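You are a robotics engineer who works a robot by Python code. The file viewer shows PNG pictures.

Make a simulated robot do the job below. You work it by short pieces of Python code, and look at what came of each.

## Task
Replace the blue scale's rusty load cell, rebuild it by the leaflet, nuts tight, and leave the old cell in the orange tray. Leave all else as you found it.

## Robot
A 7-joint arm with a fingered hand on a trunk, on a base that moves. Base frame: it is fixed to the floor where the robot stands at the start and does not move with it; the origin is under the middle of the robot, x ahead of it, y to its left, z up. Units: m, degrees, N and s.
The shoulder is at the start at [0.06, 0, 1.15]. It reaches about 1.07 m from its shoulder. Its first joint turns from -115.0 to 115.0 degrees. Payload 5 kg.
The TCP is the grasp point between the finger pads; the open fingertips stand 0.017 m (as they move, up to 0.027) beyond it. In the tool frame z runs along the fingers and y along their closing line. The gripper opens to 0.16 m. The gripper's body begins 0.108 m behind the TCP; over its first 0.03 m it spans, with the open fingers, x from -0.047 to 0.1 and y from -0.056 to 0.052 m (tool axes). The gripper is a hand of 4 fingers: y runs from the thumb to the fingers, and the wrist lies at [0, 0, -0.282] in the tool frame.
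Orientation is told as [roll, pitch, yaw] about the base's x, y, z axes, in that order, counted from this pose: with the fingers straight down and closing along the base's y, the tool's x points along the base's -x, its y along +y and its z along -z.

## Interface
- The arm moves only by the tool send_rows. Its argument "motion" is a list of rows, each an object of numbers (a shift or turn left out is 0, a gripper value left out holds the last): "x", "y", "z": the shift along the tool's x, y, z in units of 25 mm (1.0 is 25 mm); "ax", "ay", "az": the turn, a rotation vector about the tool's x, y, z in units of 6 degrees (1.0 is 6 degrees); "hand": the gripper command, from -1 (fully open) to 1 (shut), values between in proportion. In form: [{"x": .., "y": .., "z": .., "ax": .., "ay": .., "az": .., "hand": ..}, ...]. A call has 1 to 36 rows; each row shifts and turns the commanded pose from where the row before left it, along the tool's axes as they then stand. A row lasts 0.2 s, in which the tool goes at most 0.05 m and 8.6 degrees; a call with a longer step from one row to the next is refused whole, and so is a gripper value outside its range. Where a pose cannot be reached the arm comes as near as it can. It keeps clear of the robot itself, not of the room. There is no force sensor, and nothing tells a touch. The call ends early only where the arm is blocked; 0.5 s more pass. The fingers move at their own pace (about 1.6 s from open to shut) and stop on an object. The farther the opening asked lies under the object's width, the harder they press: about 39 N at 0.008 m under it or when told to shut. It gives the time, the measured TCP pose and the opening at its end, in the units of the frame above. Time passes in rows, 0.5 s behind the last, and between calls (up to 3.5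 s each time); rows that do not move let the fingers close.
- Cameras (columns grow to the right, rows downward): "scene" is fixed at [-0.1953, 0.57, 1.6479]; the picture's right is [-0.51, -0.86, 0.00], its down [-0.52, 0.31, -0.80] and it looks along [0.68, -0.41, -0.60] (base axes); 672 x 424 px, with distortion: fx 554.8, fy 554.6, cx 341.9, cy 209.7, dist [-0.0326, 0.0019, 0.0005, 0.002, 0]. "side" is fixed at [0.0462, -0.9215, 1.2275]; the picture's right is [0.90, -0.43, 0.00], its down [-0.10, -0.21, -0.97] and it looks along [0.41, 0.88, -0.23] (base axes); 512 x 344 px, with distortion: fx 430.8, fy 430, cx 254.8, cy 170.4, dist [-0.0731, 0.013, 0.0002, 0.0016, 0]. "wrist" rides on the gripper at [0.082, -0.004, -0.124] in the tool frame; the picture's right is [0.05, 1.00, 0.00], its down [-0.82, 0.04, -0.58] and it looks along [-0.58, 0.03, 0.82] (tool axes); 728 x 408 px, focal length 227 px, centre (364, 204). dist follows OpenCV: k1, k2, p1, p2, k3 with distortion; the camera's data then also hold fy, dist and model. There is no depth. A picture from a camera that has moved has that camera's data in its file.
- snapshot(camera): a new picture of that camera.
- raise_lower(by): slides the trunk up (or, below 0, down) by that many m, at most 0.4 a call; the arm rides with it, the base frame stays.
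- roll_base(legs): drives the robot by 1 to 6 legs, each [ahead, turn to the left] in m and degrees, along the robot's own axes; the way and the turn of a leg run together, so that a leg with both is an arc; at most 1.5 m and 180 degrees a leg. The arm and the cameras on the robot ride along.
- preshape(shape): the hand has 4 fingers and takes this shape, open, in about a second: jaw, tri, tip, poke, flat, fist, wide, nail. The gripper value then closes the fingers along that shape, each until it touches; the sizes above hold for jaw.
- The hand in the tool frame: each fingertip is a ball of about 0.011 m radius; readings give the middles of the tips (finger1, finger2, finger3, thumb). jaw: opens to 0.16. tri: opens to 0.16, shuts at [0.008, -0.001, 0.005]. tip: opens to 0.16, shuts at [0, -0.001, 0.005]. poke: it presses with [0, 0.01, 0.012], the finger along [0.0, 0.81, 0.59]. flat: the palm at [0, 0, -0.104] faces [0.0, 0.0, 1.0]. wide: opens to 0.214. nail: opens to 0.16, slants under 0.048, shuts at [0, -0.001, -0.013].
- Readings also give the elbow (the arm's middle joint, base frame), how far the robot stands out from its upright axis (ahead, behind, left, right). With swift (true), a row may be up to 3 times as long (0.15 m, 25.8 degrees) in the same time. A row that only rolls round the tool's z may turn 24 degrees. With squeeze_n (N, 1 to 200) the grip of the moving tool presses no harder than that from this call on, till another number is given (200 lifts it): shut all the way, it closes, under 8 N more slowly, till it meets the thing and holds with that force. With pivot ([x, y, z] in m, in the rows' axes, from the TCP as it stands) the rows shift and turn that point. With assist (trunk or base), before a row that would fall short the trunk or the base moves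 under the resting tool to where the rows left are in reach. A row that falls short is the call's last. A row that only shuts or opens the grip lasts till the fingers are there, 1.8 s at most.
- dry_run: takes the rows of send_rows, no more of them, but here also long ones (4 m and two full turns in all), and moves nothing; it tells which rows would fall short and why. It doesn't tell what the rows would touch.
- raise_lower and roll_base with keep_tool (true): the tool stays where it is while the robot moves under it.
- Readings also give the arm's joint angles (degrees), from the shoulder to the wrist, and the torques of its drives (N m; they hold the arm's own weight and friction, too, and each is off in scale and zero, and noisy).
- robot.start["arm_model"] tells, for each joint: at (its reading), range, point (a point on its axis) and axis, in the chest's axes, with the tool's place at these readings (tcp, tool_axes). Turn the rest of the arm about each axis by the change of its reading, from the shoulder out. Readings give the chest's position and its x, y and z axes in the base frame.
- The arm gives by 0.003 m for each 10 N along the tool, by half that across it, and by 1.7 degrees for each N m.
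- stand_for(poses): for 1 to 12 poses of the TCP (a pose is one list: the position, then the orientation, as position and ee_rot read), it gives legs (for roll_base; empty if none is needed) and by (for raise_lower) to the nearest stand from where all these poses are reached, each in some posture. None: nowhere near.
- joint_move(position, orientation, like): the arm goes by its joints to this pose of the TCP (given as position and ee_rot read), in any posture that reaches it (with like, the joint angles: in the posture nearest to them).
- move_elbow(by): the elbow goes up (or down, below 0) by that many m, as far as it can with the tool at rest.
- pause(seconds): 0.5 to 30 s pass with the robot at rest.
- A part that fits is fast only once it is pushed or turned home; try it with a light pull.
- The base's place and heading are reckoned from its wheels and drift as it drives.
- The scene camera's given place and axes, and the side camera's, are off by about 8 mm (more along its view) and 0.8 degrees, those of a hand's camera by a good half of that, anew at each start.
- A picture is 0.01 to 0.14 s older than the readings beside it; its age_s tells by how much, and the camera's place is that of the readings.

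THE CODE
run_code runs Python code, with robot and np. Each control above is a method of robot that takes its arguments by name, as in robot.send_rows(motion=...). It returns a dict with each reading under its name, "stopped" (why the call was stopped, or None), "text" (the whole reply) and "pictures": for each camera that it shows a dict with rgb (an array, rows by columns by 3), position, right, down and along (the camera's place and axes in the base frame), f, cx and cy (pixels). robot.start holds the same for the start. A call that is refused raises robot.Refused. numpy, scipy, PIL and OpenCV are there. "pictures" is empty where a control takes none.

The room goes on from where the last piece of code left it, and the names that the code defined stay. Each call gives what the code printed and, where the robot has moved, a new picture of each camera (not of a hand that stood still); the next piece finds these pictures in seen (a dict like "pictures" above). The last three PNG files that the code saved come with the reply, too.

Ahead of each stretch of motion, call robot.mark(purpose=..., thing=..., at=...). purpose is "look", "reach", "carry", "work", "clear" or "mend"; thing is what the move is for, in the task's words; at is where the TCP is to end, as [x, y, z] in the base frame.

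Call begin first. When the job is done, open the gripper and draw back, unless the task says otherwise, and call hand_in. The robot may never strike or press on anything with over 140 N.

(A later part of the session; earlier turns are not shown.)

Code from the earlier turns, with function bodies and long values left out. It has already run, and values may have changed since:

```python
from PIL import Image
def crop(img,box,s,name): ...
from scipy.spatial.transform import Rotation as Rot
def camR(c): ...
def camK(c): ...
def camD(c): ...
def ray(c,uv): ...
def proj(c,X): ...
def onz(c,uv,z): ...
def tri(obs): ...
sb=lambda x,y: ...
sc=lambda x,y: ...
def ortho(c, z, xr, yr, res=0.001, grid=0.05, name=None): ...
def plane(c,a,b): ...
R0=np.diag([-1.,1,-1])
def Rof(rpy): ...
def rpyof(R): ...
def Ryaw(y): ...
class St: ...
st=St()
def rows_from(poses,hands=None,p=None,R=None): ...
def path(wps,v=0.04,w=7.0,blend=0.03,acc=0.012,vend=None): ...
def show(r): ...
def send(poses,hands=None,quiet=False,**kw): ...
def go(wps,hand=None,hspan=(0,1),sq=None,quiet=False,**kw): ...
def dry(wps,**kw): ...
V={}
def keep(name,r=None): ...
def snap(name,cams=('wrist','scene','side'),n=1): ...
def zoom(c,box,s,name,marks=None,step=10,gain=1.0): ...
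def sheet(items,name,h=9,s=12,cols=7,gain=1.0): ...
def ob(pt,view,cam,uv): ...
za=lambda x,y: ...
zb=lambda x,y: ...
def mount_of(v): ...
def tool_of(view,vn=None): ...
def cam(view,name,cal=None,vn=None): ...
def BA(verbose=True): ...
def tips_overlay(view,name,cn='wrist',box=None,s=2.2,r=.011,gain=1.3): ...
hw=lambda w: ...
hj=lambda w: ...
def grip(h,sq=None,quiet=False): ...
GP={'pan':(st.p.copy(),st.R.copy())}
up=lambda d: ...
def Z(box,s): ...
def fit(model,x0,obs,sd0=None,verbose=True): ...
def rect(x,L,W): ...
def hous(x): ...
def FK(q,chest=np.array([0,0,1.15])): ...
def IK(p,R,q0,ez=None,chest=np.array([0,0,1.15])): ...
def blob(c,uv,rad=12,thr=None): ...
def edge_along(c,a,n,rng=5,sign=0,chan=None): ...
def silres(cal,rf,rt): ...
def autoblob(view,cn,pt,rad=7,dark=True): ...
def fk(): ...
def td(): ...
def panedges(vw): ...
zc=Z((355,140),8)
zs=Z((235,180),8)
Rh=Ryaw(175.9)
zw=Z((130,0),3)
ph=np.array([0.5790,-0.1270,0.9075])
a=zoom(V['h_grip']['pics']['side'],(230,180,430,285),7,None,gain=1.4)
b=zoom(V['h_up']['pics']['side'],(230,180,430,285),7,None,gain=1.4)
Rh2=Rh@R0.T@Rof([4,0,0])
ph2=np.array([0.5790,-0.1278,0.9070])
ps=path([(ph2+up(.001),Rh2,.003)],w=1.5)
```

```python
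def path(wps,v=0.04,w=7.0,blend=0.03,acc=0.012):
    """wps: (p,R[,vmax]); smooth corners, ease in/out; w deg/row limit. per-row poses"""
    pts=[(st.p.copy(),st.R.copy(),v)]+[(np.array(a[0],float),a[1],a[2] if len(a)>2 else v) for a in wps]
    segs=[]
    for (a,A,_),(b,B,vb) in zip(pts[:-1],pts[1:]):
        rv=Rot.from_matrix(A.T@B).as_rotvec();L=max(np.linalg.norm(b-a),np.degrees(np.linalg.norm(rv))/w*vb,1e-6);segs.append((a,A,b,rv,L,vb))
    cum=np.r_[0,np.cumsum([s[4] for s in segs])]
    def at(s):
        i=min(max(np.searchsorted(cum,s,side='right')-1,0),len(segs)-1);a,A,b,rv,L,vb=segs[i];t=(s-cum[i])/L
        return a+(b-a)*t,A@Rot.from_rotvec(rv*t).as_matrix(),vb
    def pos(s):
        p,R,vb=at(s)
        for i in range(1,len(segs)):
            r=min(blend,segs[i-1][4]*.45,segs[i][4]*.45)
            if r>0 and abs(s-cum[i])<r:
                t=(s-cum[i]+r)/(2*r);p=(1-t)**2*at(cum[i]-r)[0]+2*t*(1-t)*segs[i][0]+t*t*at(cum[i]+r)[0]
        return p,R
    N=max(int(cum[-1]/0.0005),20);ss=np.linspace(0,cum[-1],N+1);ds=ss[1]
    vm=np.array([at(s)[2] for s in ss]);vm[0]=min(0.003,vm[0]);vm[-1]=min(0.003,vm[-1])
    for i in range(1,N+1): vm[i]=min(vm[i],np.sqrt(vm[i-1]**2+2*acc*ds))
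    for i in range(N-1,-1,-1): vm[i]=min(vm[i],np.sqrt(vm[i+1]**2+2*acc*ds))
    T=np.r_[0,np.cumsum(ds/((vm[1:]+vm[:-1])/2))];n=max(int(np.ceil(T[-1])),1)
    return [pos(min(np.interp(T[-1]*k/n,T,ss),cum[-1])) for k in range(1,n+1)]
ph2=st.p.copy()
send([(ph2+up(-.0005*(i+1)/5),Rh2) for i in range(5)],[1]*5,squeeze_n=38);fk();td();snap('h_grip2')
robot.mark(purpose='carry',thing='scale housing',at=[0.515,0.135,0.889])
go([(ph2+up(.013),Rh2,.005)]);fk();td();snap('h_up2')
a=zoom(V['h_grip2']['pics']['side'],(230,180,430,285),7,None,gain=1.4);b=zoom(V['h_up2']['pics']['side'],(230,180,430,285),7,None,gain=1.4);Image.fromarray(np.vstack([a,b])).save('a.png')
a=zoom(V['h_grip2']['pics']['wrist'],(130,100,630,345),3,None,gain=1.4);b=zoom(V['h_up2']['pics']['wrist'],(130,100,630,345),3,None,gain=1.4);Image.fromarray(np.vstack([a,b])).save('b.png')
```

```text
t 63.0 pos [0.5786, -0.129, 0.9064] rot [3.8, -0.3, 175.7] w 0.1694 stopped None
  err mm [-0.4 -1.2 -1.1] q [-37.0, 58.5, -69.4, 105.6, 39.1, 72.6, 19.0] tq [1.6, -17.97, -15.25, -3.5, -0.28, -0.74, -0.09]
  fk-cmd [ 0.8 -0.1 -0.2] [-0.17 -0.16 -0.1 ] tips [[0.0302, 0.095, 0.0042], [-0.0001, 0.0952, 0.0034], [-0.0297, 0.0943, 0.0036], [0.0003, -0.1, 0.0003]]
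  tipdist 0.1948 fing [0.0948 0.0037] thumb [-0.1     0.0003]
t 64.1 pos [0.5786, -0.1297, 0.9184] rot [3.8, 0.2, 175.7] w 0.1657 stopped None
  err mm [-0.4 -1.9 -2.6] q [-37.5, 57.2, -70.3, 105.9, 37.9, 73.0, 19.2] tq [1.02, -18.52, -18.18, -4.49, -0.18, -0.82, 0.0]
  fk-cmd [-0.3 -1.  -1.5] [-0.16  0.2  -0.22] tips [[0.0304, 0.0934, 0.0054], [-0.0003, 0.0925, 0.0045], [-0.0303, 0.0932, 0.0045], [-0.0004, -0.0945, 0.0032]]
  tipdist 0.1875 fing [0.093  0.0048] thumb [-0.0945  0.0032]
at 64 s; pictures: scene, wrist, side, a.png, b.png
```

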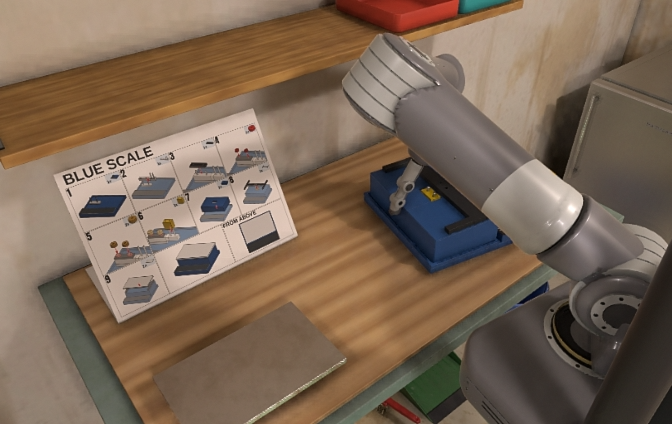

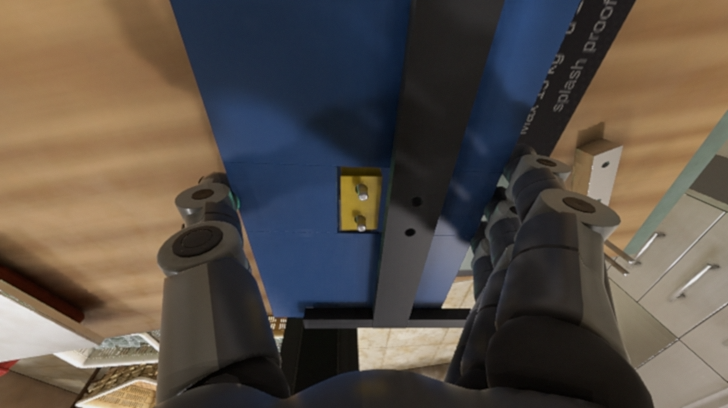

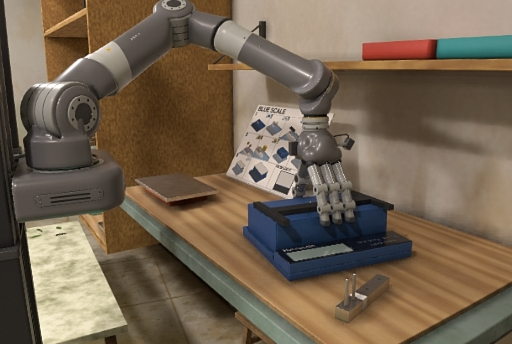

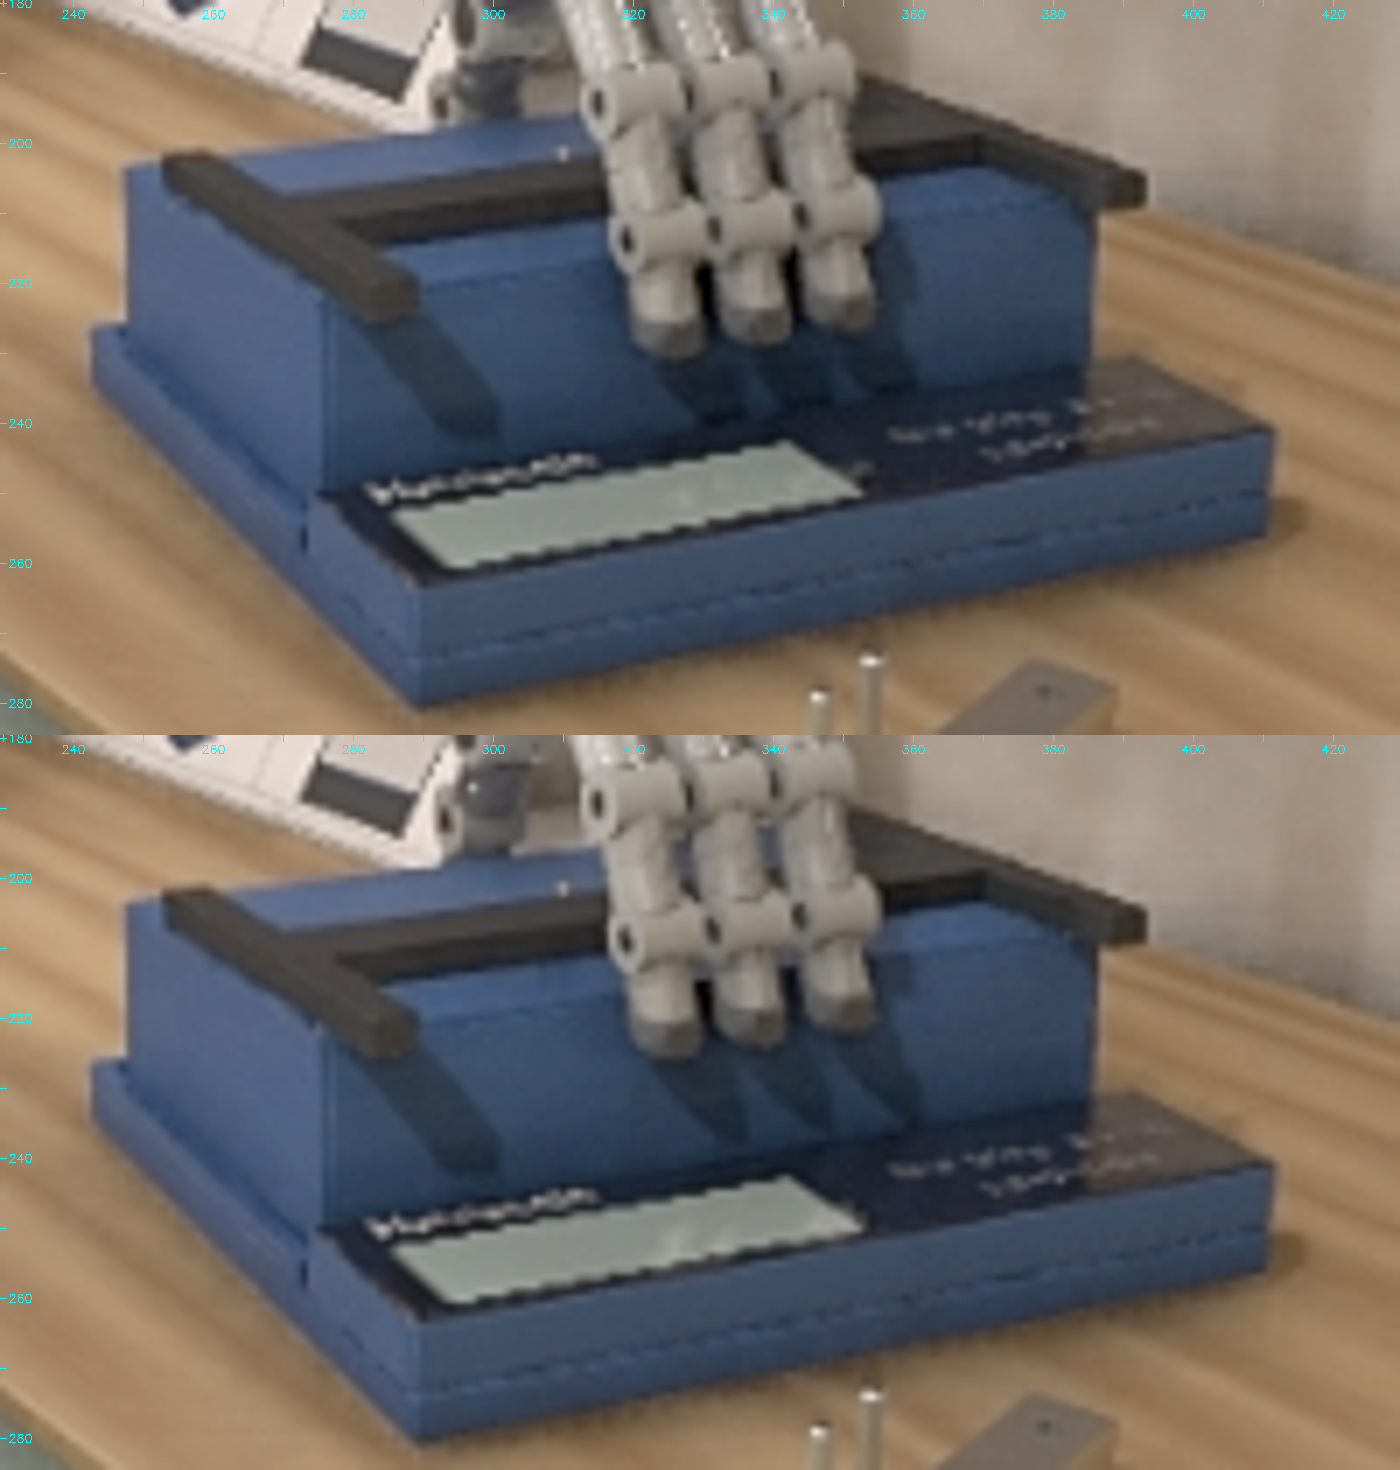

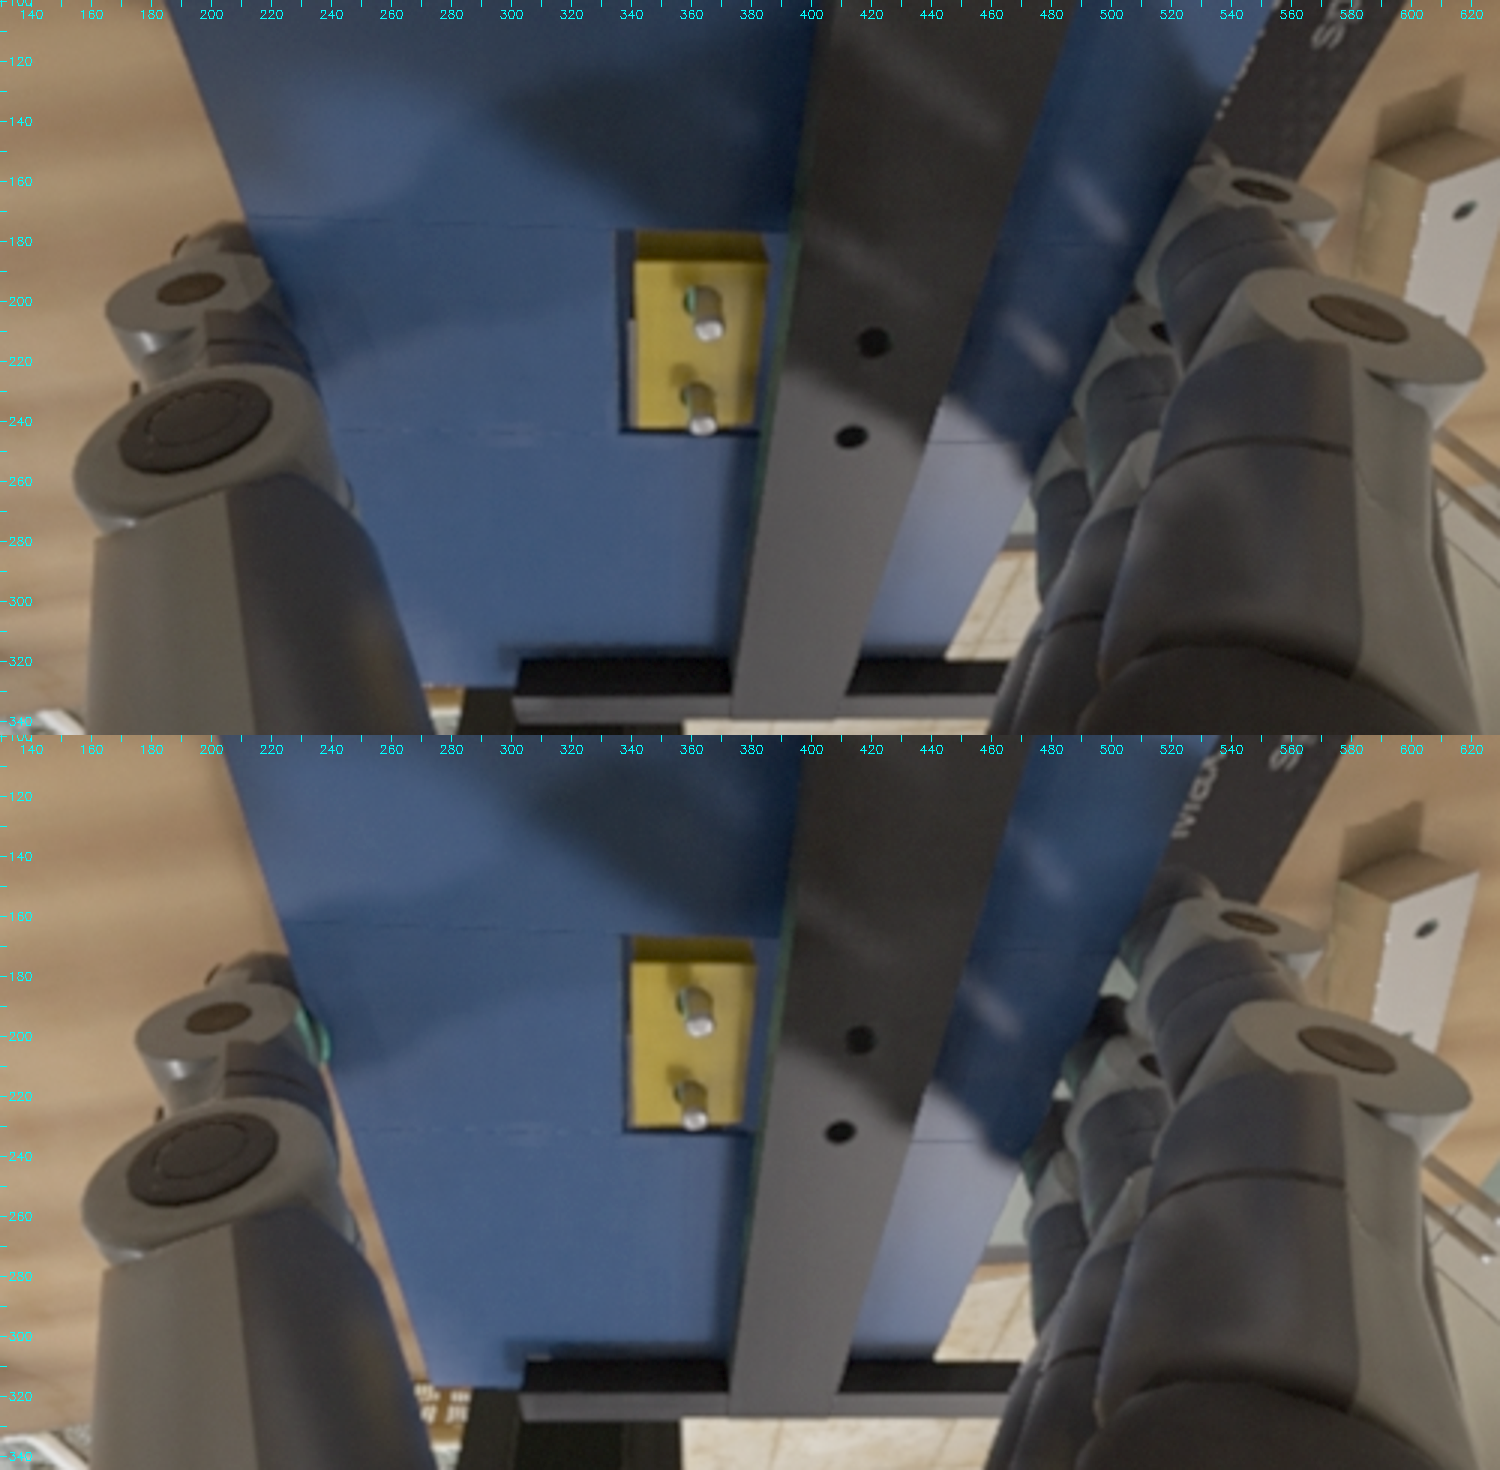

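```python
robot.mark(purpose='mend',thing='scale housing',at=[0.579,-0.128,0.914])
Rh3=Rh@R0.T@Rof([5.6,0,0]);ph3=np.array([0.5790,-0.1280,0.9145])
ps=path([(ph3+up(.001),Rh3,.003)],w=1.0)
send([(st.p,st.R)]*2+ps,[hw(.178)]*(2+len(ps)));fk();td()
send([(ph3+up(.001-.001*(i+1)/6),Rh3) for i in range(6)],[1]*6,squeeze_n=35);fk();td();snap('h_grip3')
a=zoom(V['h_grip']['pics']['wrist'],(130,130,630,280),3,None,gain=1.4);b=zoom(V['h_grip3']['pics']['wrist'],(130,130,630,280),3,None,gain=1.4);c=zoom(V['pan_grip5']['pics']['wrist'],(130,130,630,280),3,None,gain=1.4);Image.fromarray(np.vstack([a,b,c])).save('b.png')
```

```text
t 66.4 pos [0.5785, -0.1293, 0.9134] rot [5.3, 0.1, 175.7] w 0.1767 stopped None
  err mm [-0.5 -1.3 -2.1] q [-38.7, 59.1, -71.2, 106.1, 39.0, 72.7, 19.4] tq [0.87, -18.97, -16.92, -4.0, -0.09, -0.47, -0.14]
  fk-cmd [-0.3 -0.3 -2.1] [-0.32  0.07 -0.15] tips [[0.0303, 0.0987, 0.0007], [0.0005, 0.1004, 0.0014], [-0.0309, 0.0993, 0.0013], [0.0002, -0.1019, -0.0013]]
  tipdist 0.2014 fing [0.0995 0.0011] thumb [-0.1019 -0.0013]
t 68.1 pos [0.5774, -0.1288, 0.914] rot [5.2, 0.1, 175.7] w 0.1581 stopped None
  err mm [-1.6 -0.8 -0.5] q [-38.6, 59.0, -71.2, 106.0, 38.8, 72.9, 19.4] tq [0.36, -16.37, -14.14, -2.77, -0.25, -0.97, 0.04]
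  fk-cmd [-0.3 -0.5 -0.2] [-0.42  0.01 -0.19] tips [[0.0295, 0.0915, 0.005], [0.0002, 0.0911, 0.0062], [-0.0304, 0.0909, 0.0062], [0.0002, -0.0933, 0.0032]]
  tipdist 0.1845 fing [0.0912 0.0058] thumb [-0.0933  0.0032]
at 68 s; pictures: scene, wrist, side, b.png
```

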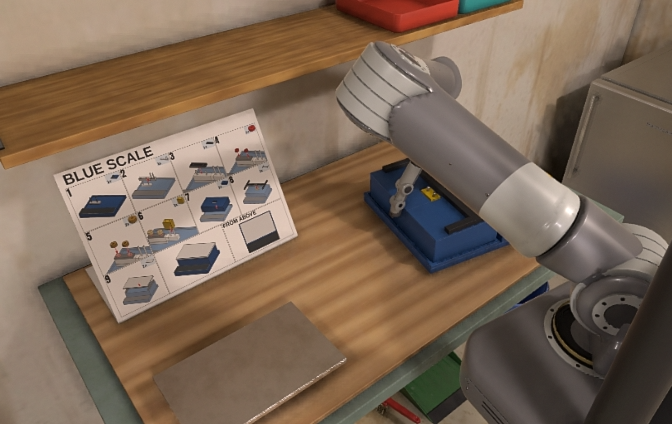

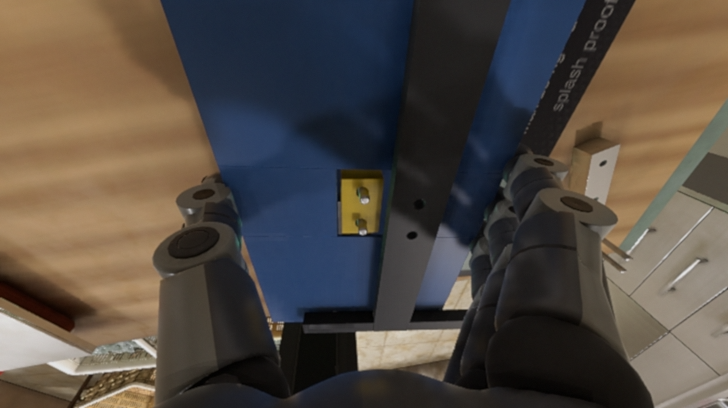

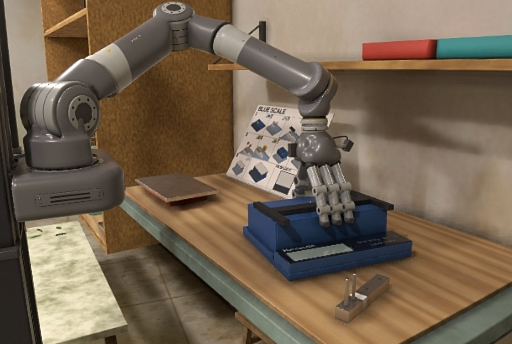

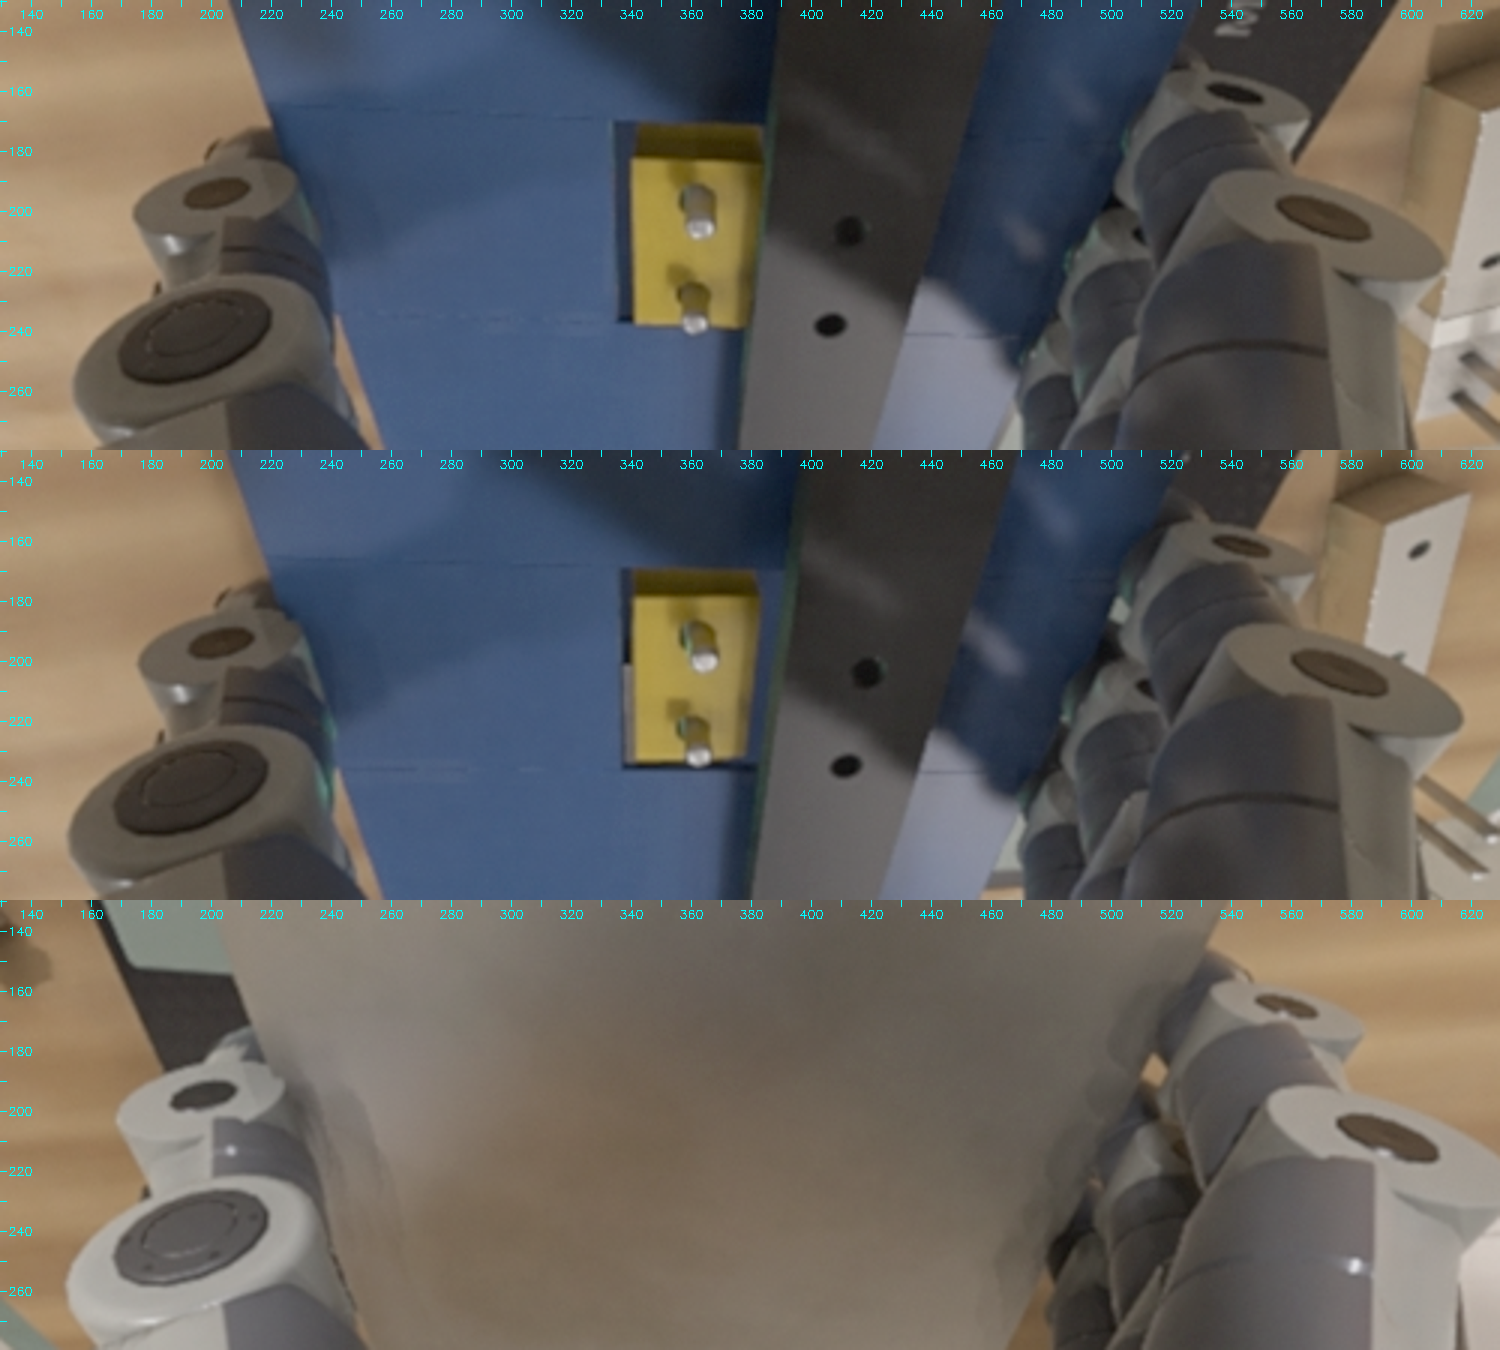

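```python
robot.mark(purpose='carry',thing='scale housing',at=[0.515,0.135,0.895])
go([(ph3+up(.011),Rh3,.005)]);fk();td();snap('h_up3')
a=zoom(V['h_grip3']['pics']['side'],(230,180,430,285),7,None,gain=1.4);b=zoom(V['h_up3']['pics']['side'],(230,180,430,285),7,None,gain=1.4);Image.fromarray(np.vstack([a,b])).save('a.png')
a=zoom(V['h_grip3']['pics']['wrist'],(130,100,630,345),3,None,gain=1.4);b=zoom(V['h_up3']['pics']['wrist'],(130,100,630,345),3,None,gain=1.4);Image.fromarray(np.vstack([a,b])).save('b.png')
```

```text
t 69.3 pos [0.5793, -0.1297, 0.9222] rot [5.5, 0.0, 175.7] w 0.1575 stopped None
  err mm [ 0.3 -1.7 -3.3] q [-38.9, 58.4, -71.8, 105.8, 37.5, 73.5, 19.8] tq [1.38, -19.6, -20.18, -5.29, -0.2, -0.62, -0.04]
  fk-cmd [-0.7 -1.1 -3.2] [-0.18 -0.13 -0.23] tips [[0.0294, 0.0913, 0.0059], [0.0002, 0.0911, 0.0062], [-0.0304, 0.0909, 0.0062], [0.0002, -0.0933, 0.0032]]
  tipdist 0.1844 fing [0.0911 0.0061] thumb [-0.0933  0.0032]
at 69 s; pictures: scene, wrist, side, a.png, b.png
```

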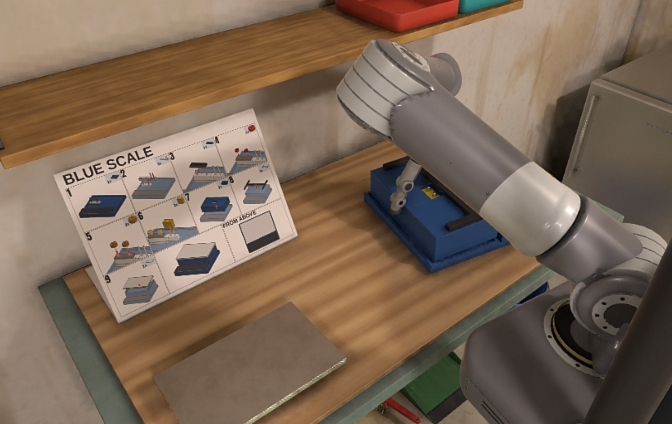

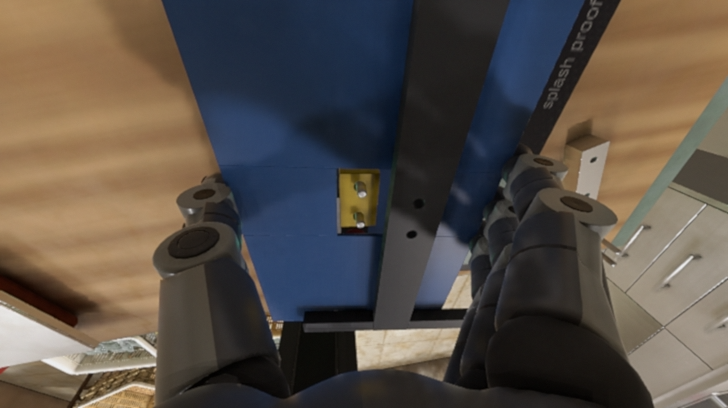

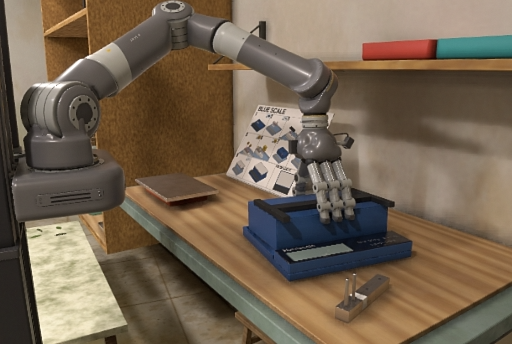

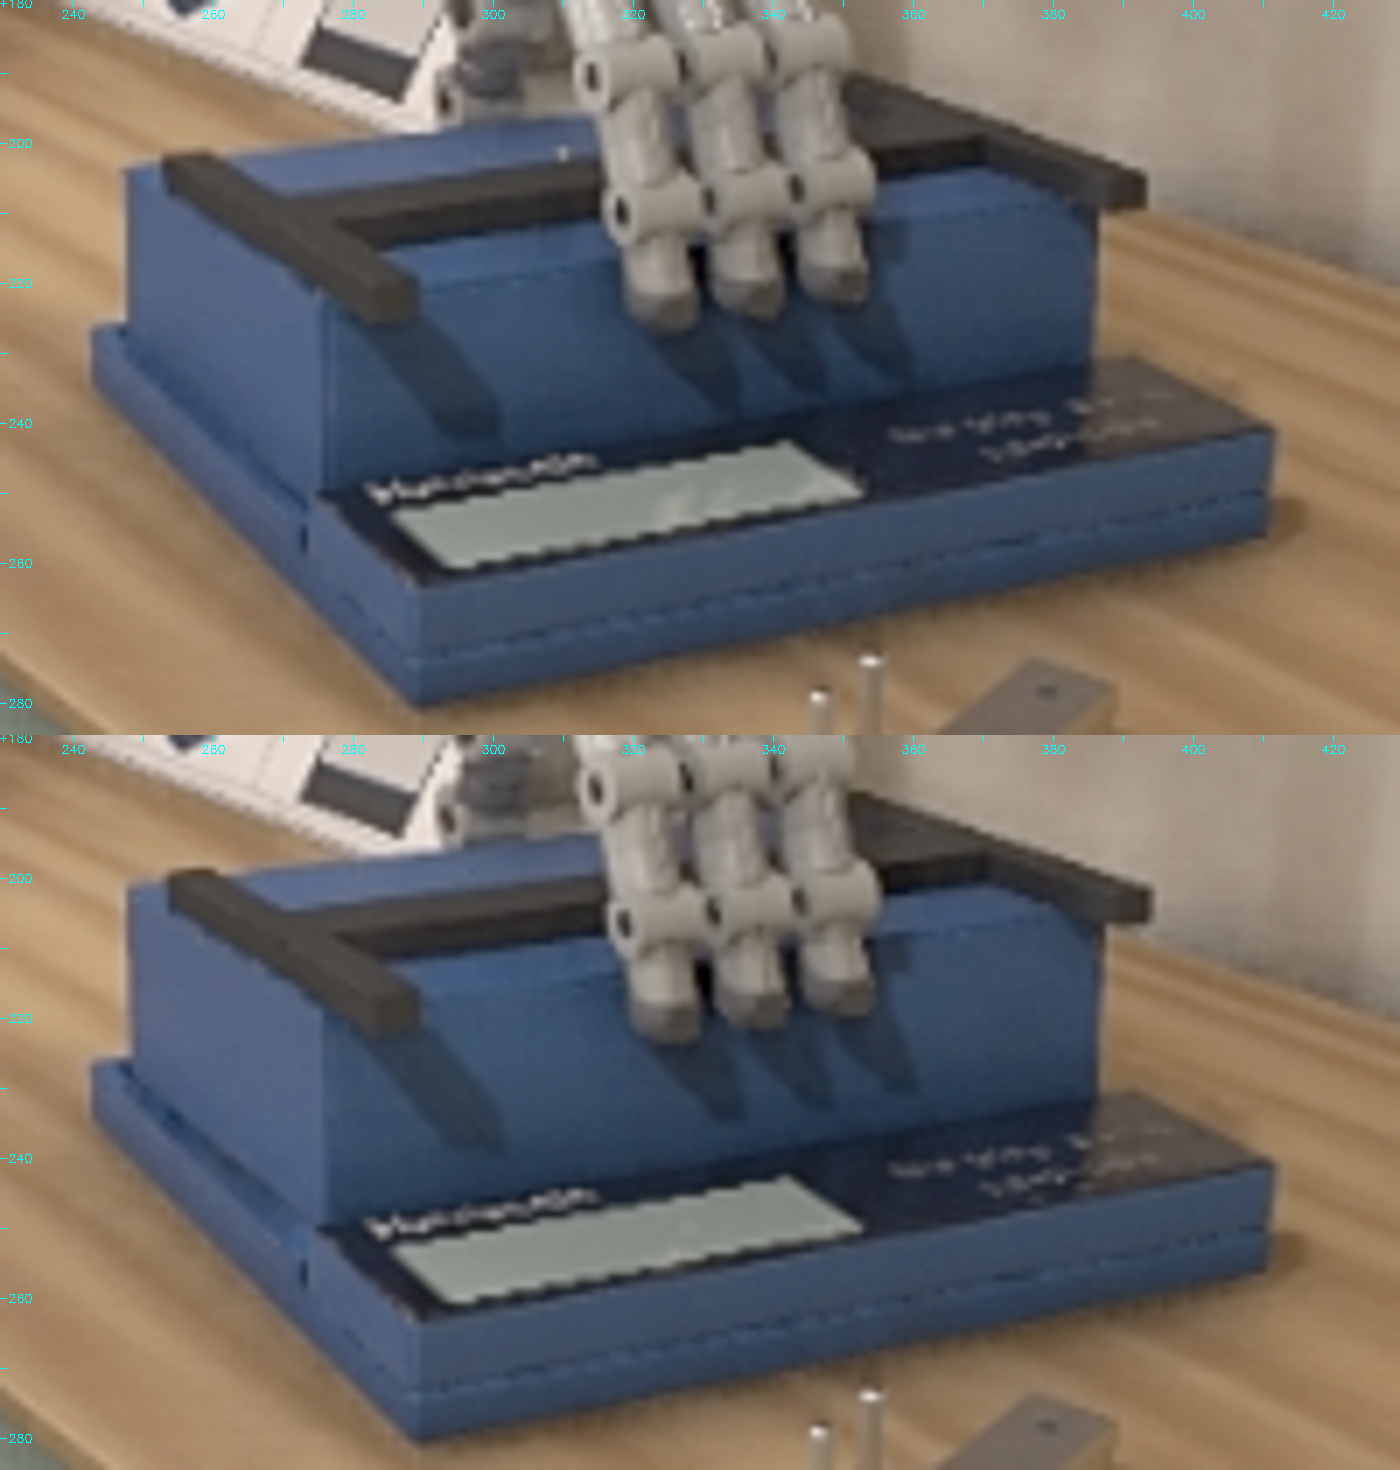

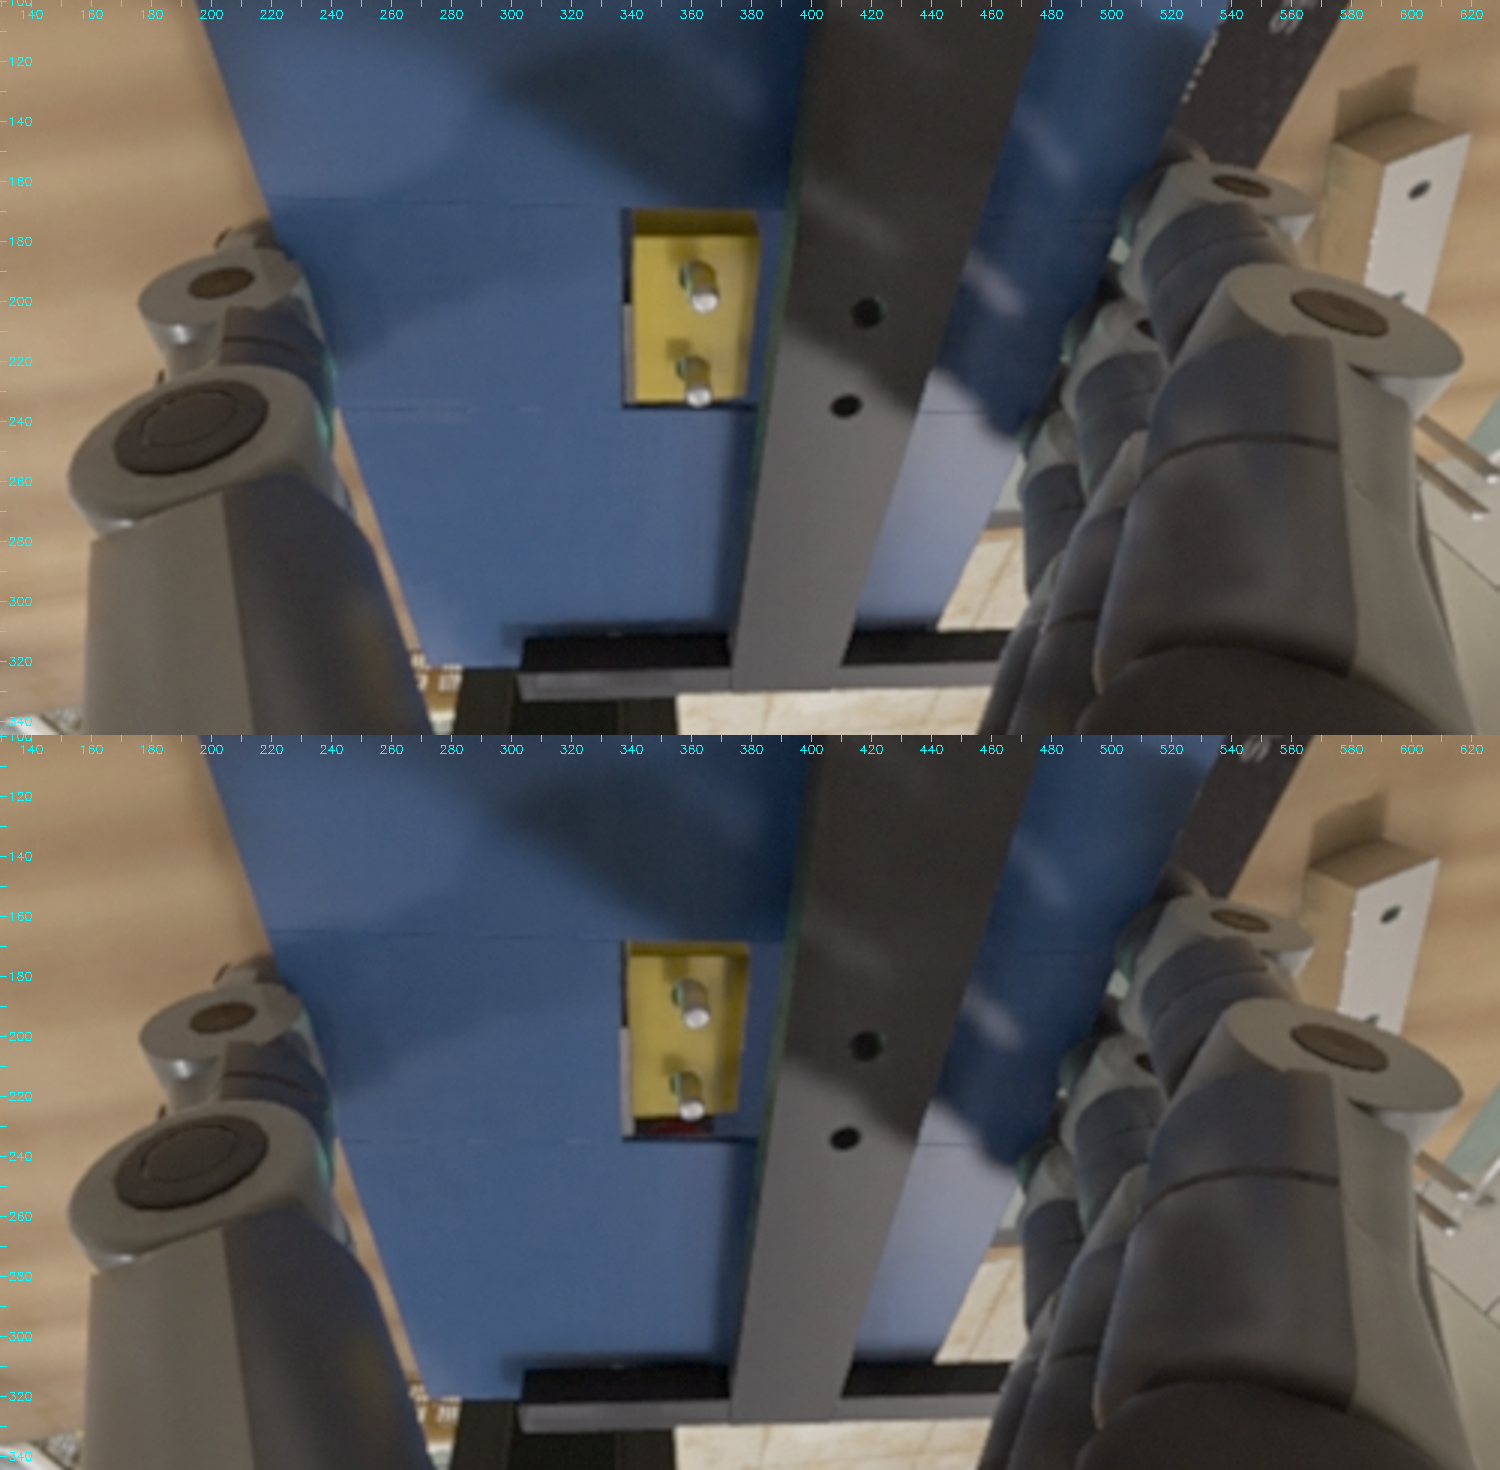

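```python
Rh4=Rh@R0.T@Rof([8.3,0,0]);pH=np.array([0.505,0.130,0.8945])
go([(ph3+up(.04),Rh3,.012),(ph3+up(.125),Rh4,.03),(pH+up(.14),Rh4,.04),(pH+up(.012),Rh4,.03)],blend=.03);fk();td();snap('h_p0')
zoom(V['h_p0']['pics']['side'],(170,150,370,270),7,'a.png',gain=1.4);zoom(V['h_p0']['pics']['scene'],(355,140,535,280),8,'b.png',gain=1.4);
```

```text
t 73.6 pos [0.5046, 0.1289, 0.903] rot [8.1, -0.1, 175.7] w 0.1577 stopped None
  err mm [-0.4 -1.1 -3.5] q [-77.9, 66.1, -79.3, 116.1, 41.8, 79.2, 41.8] tq [0.12, -18.29, -21.23, -2.96, -0.47, -0.74, -0.1]
  fk-cmd [-0.2 -1.3 -3.7] [-0.08 -0.07 -0.19] tips [[0.03, 0.0902, 0.0064], [0.0006, 0.0904, 0.006], [-0.0306, 0.0896, 0.0061], [-0.0001, -0.0944, 0.0025]]
  tipdist 0.1845 fing [0.0901 0.0062] thumb [-0.0944  0.0025]
at 74 s; pictures: scene, wrist, side, a.png, b.png
```

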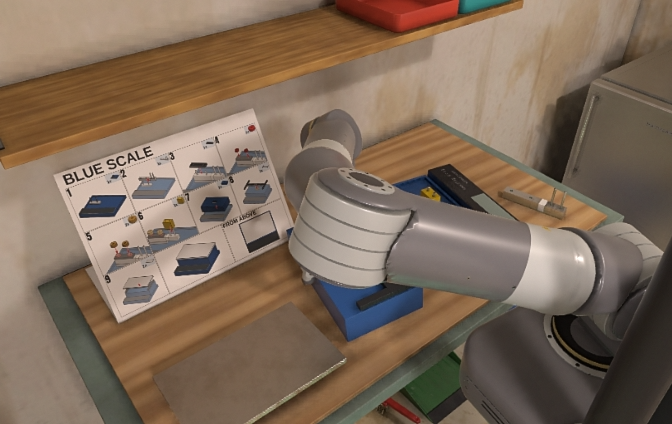

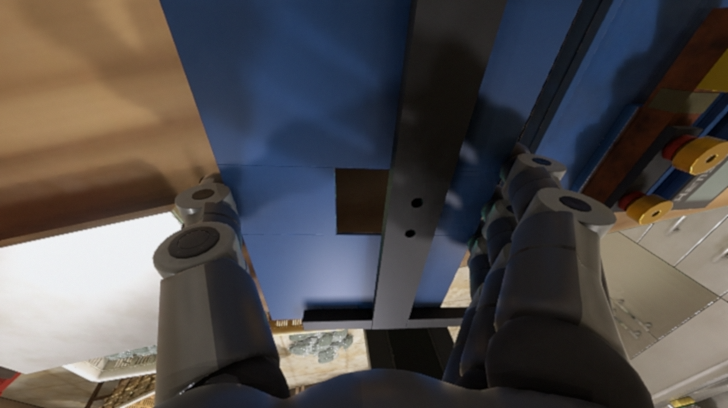

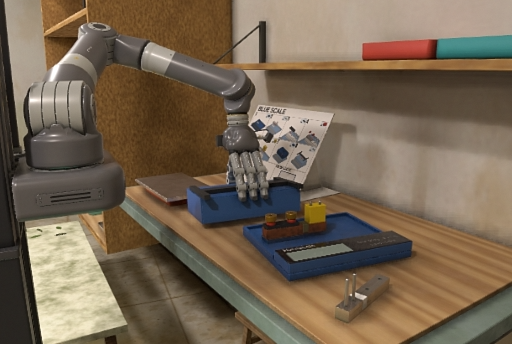

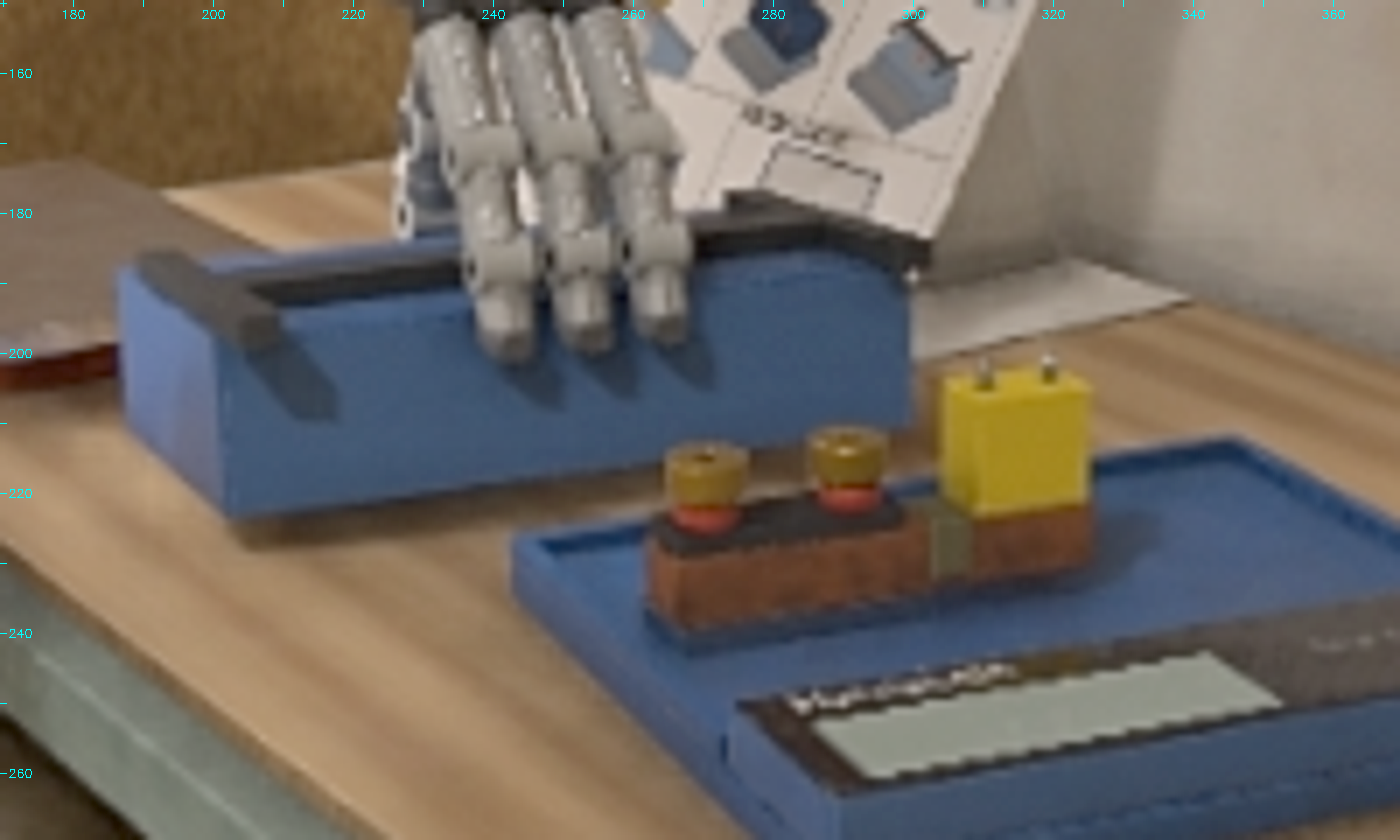

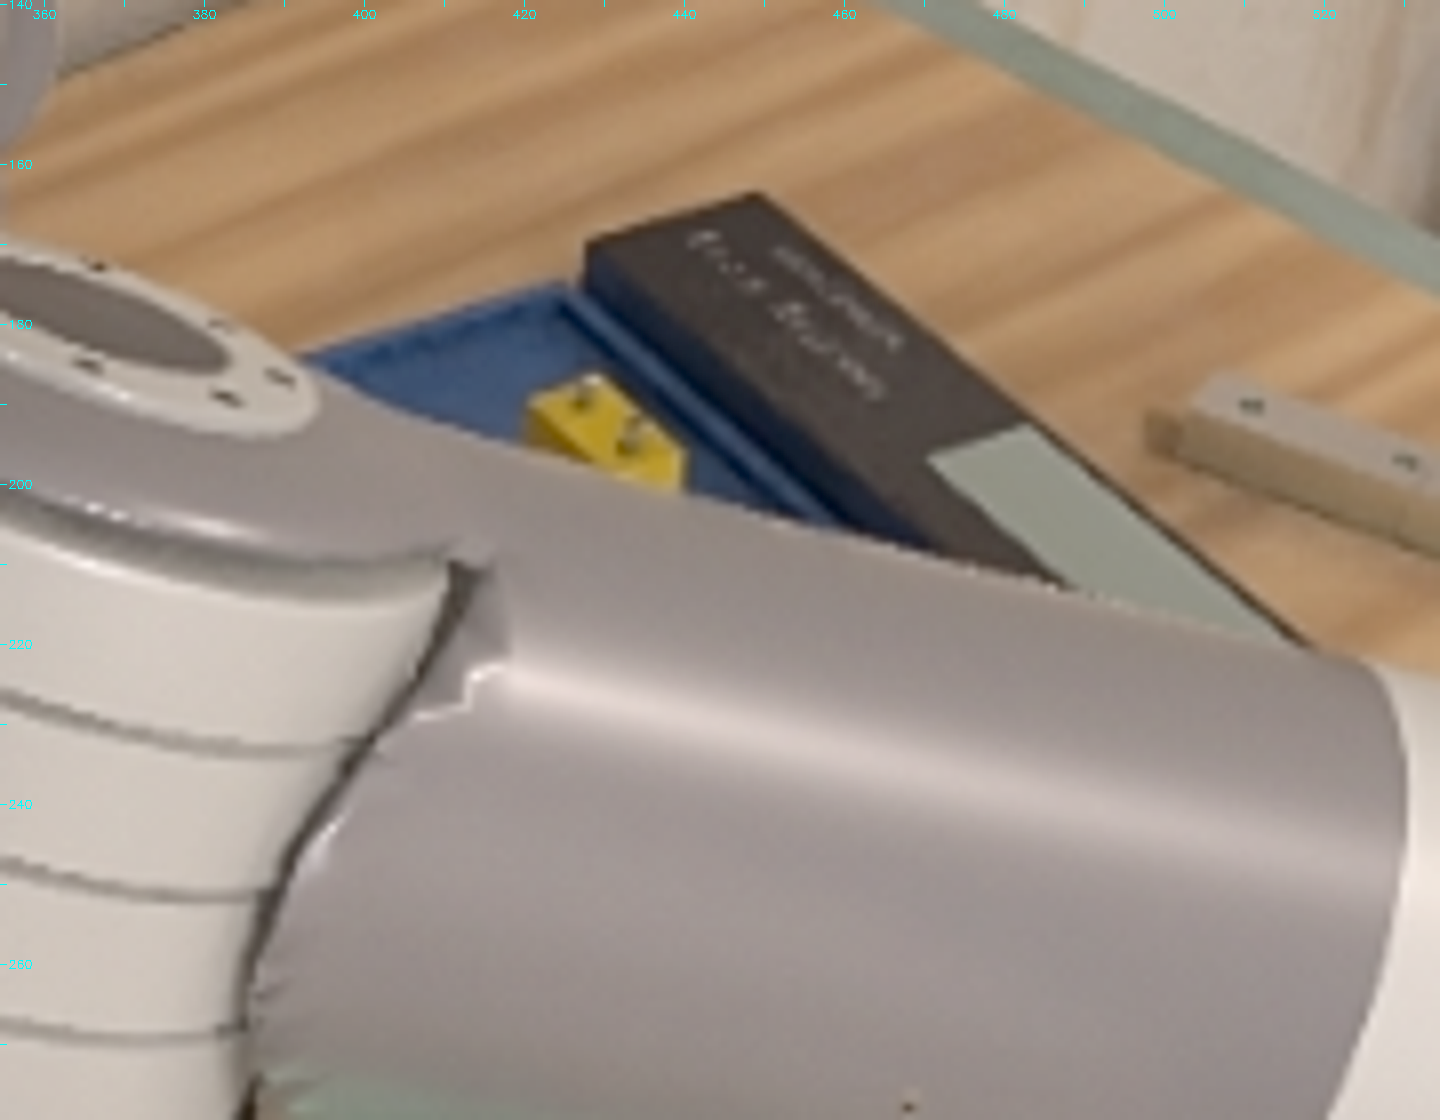

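```python
go([(pH,Rh4,.005)]);fk();td();snap('h_p1');GP['housingT']=(st.p.copy(),st.R.copy())
robot.mark(purpose='clear',thing='scale housing',at=[0.53,0.0,1.0])
grip(hw(.19),quiet=True);fk();snap('h_p2')
go([(pH+up(.06),Rh4,.025),((0.535,-0.02,1.02),Rh,.035)],blend=.03);fk();snap('i0')
zoom(V['i0']['pics']['scene'],(355,140,535,280),8,'b.png',gain=1.4);zoom(V['i0']['pics']['wrist'],(330,60,630,280),5,'a.png',gain=1.4);
```

```text
t 74.5 pos [0.5053, 0.1299, 0.8971] rot [6.7, 0.0, 175.7] w 0.1576 stopped None
  err mm [ 0.3 -0.1  2.6] q [-77.1, 65.8, -78.3, 116.6, 43.8, 78.4, 40.7] tq [0.12, -15.44, -12.3, -2.38, 0.06, -0.48, -0.03]
  fk-cmd [ 0.6 -0.1  1.2] [-1.57  0.03 -0.16] tips [[0.03, 0.0902, 0.0064], [0.0006, 0.0904, 0.006], [-0.0306, 0.0896, 0.0061], [-0.0001, -0.0944, 0.0025]]
  tipdist 0.1845 fing [0.0901 0.0062] thumb [-0.0944  0.0025]
  fk-cmd [ 0.2  0.1 -3.9] [-0.   -0.01 -0.11] tips [[0.03, 0.1058, -0.003], [0.0, 0.1061, -0.0026], [-0.03, 0.1061, -0.0031], [-0.0004, -0.1076, -0.005]]
t 78.3 pos [0.5342, -0.0199, 1.0176] rot [-0.1, 0.1, 176.1] w 0.1914 stopped None
  err mm [-0.8  0.1 -2.4] q [-58.3, 47.8, -83.8, 112.7, 27.4, 83.7, 24.7] tq [0.65, -14.11, -15.65, -5.35, -0.17, -0.22, -0.01]
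  fk-cmd [ 0.3 -0.3 -2.5] [-0.14  0.09  0.1 ] tips [[0.03, 0.1058, -0.003], [0.0, 0.1061, -0.0026], [-0.03, 0.1061, -0.0031], [-0.0004, -0.1076, -0.005]]
at 78 s; pictures: scene, wrist, side, b.png, a.png
```

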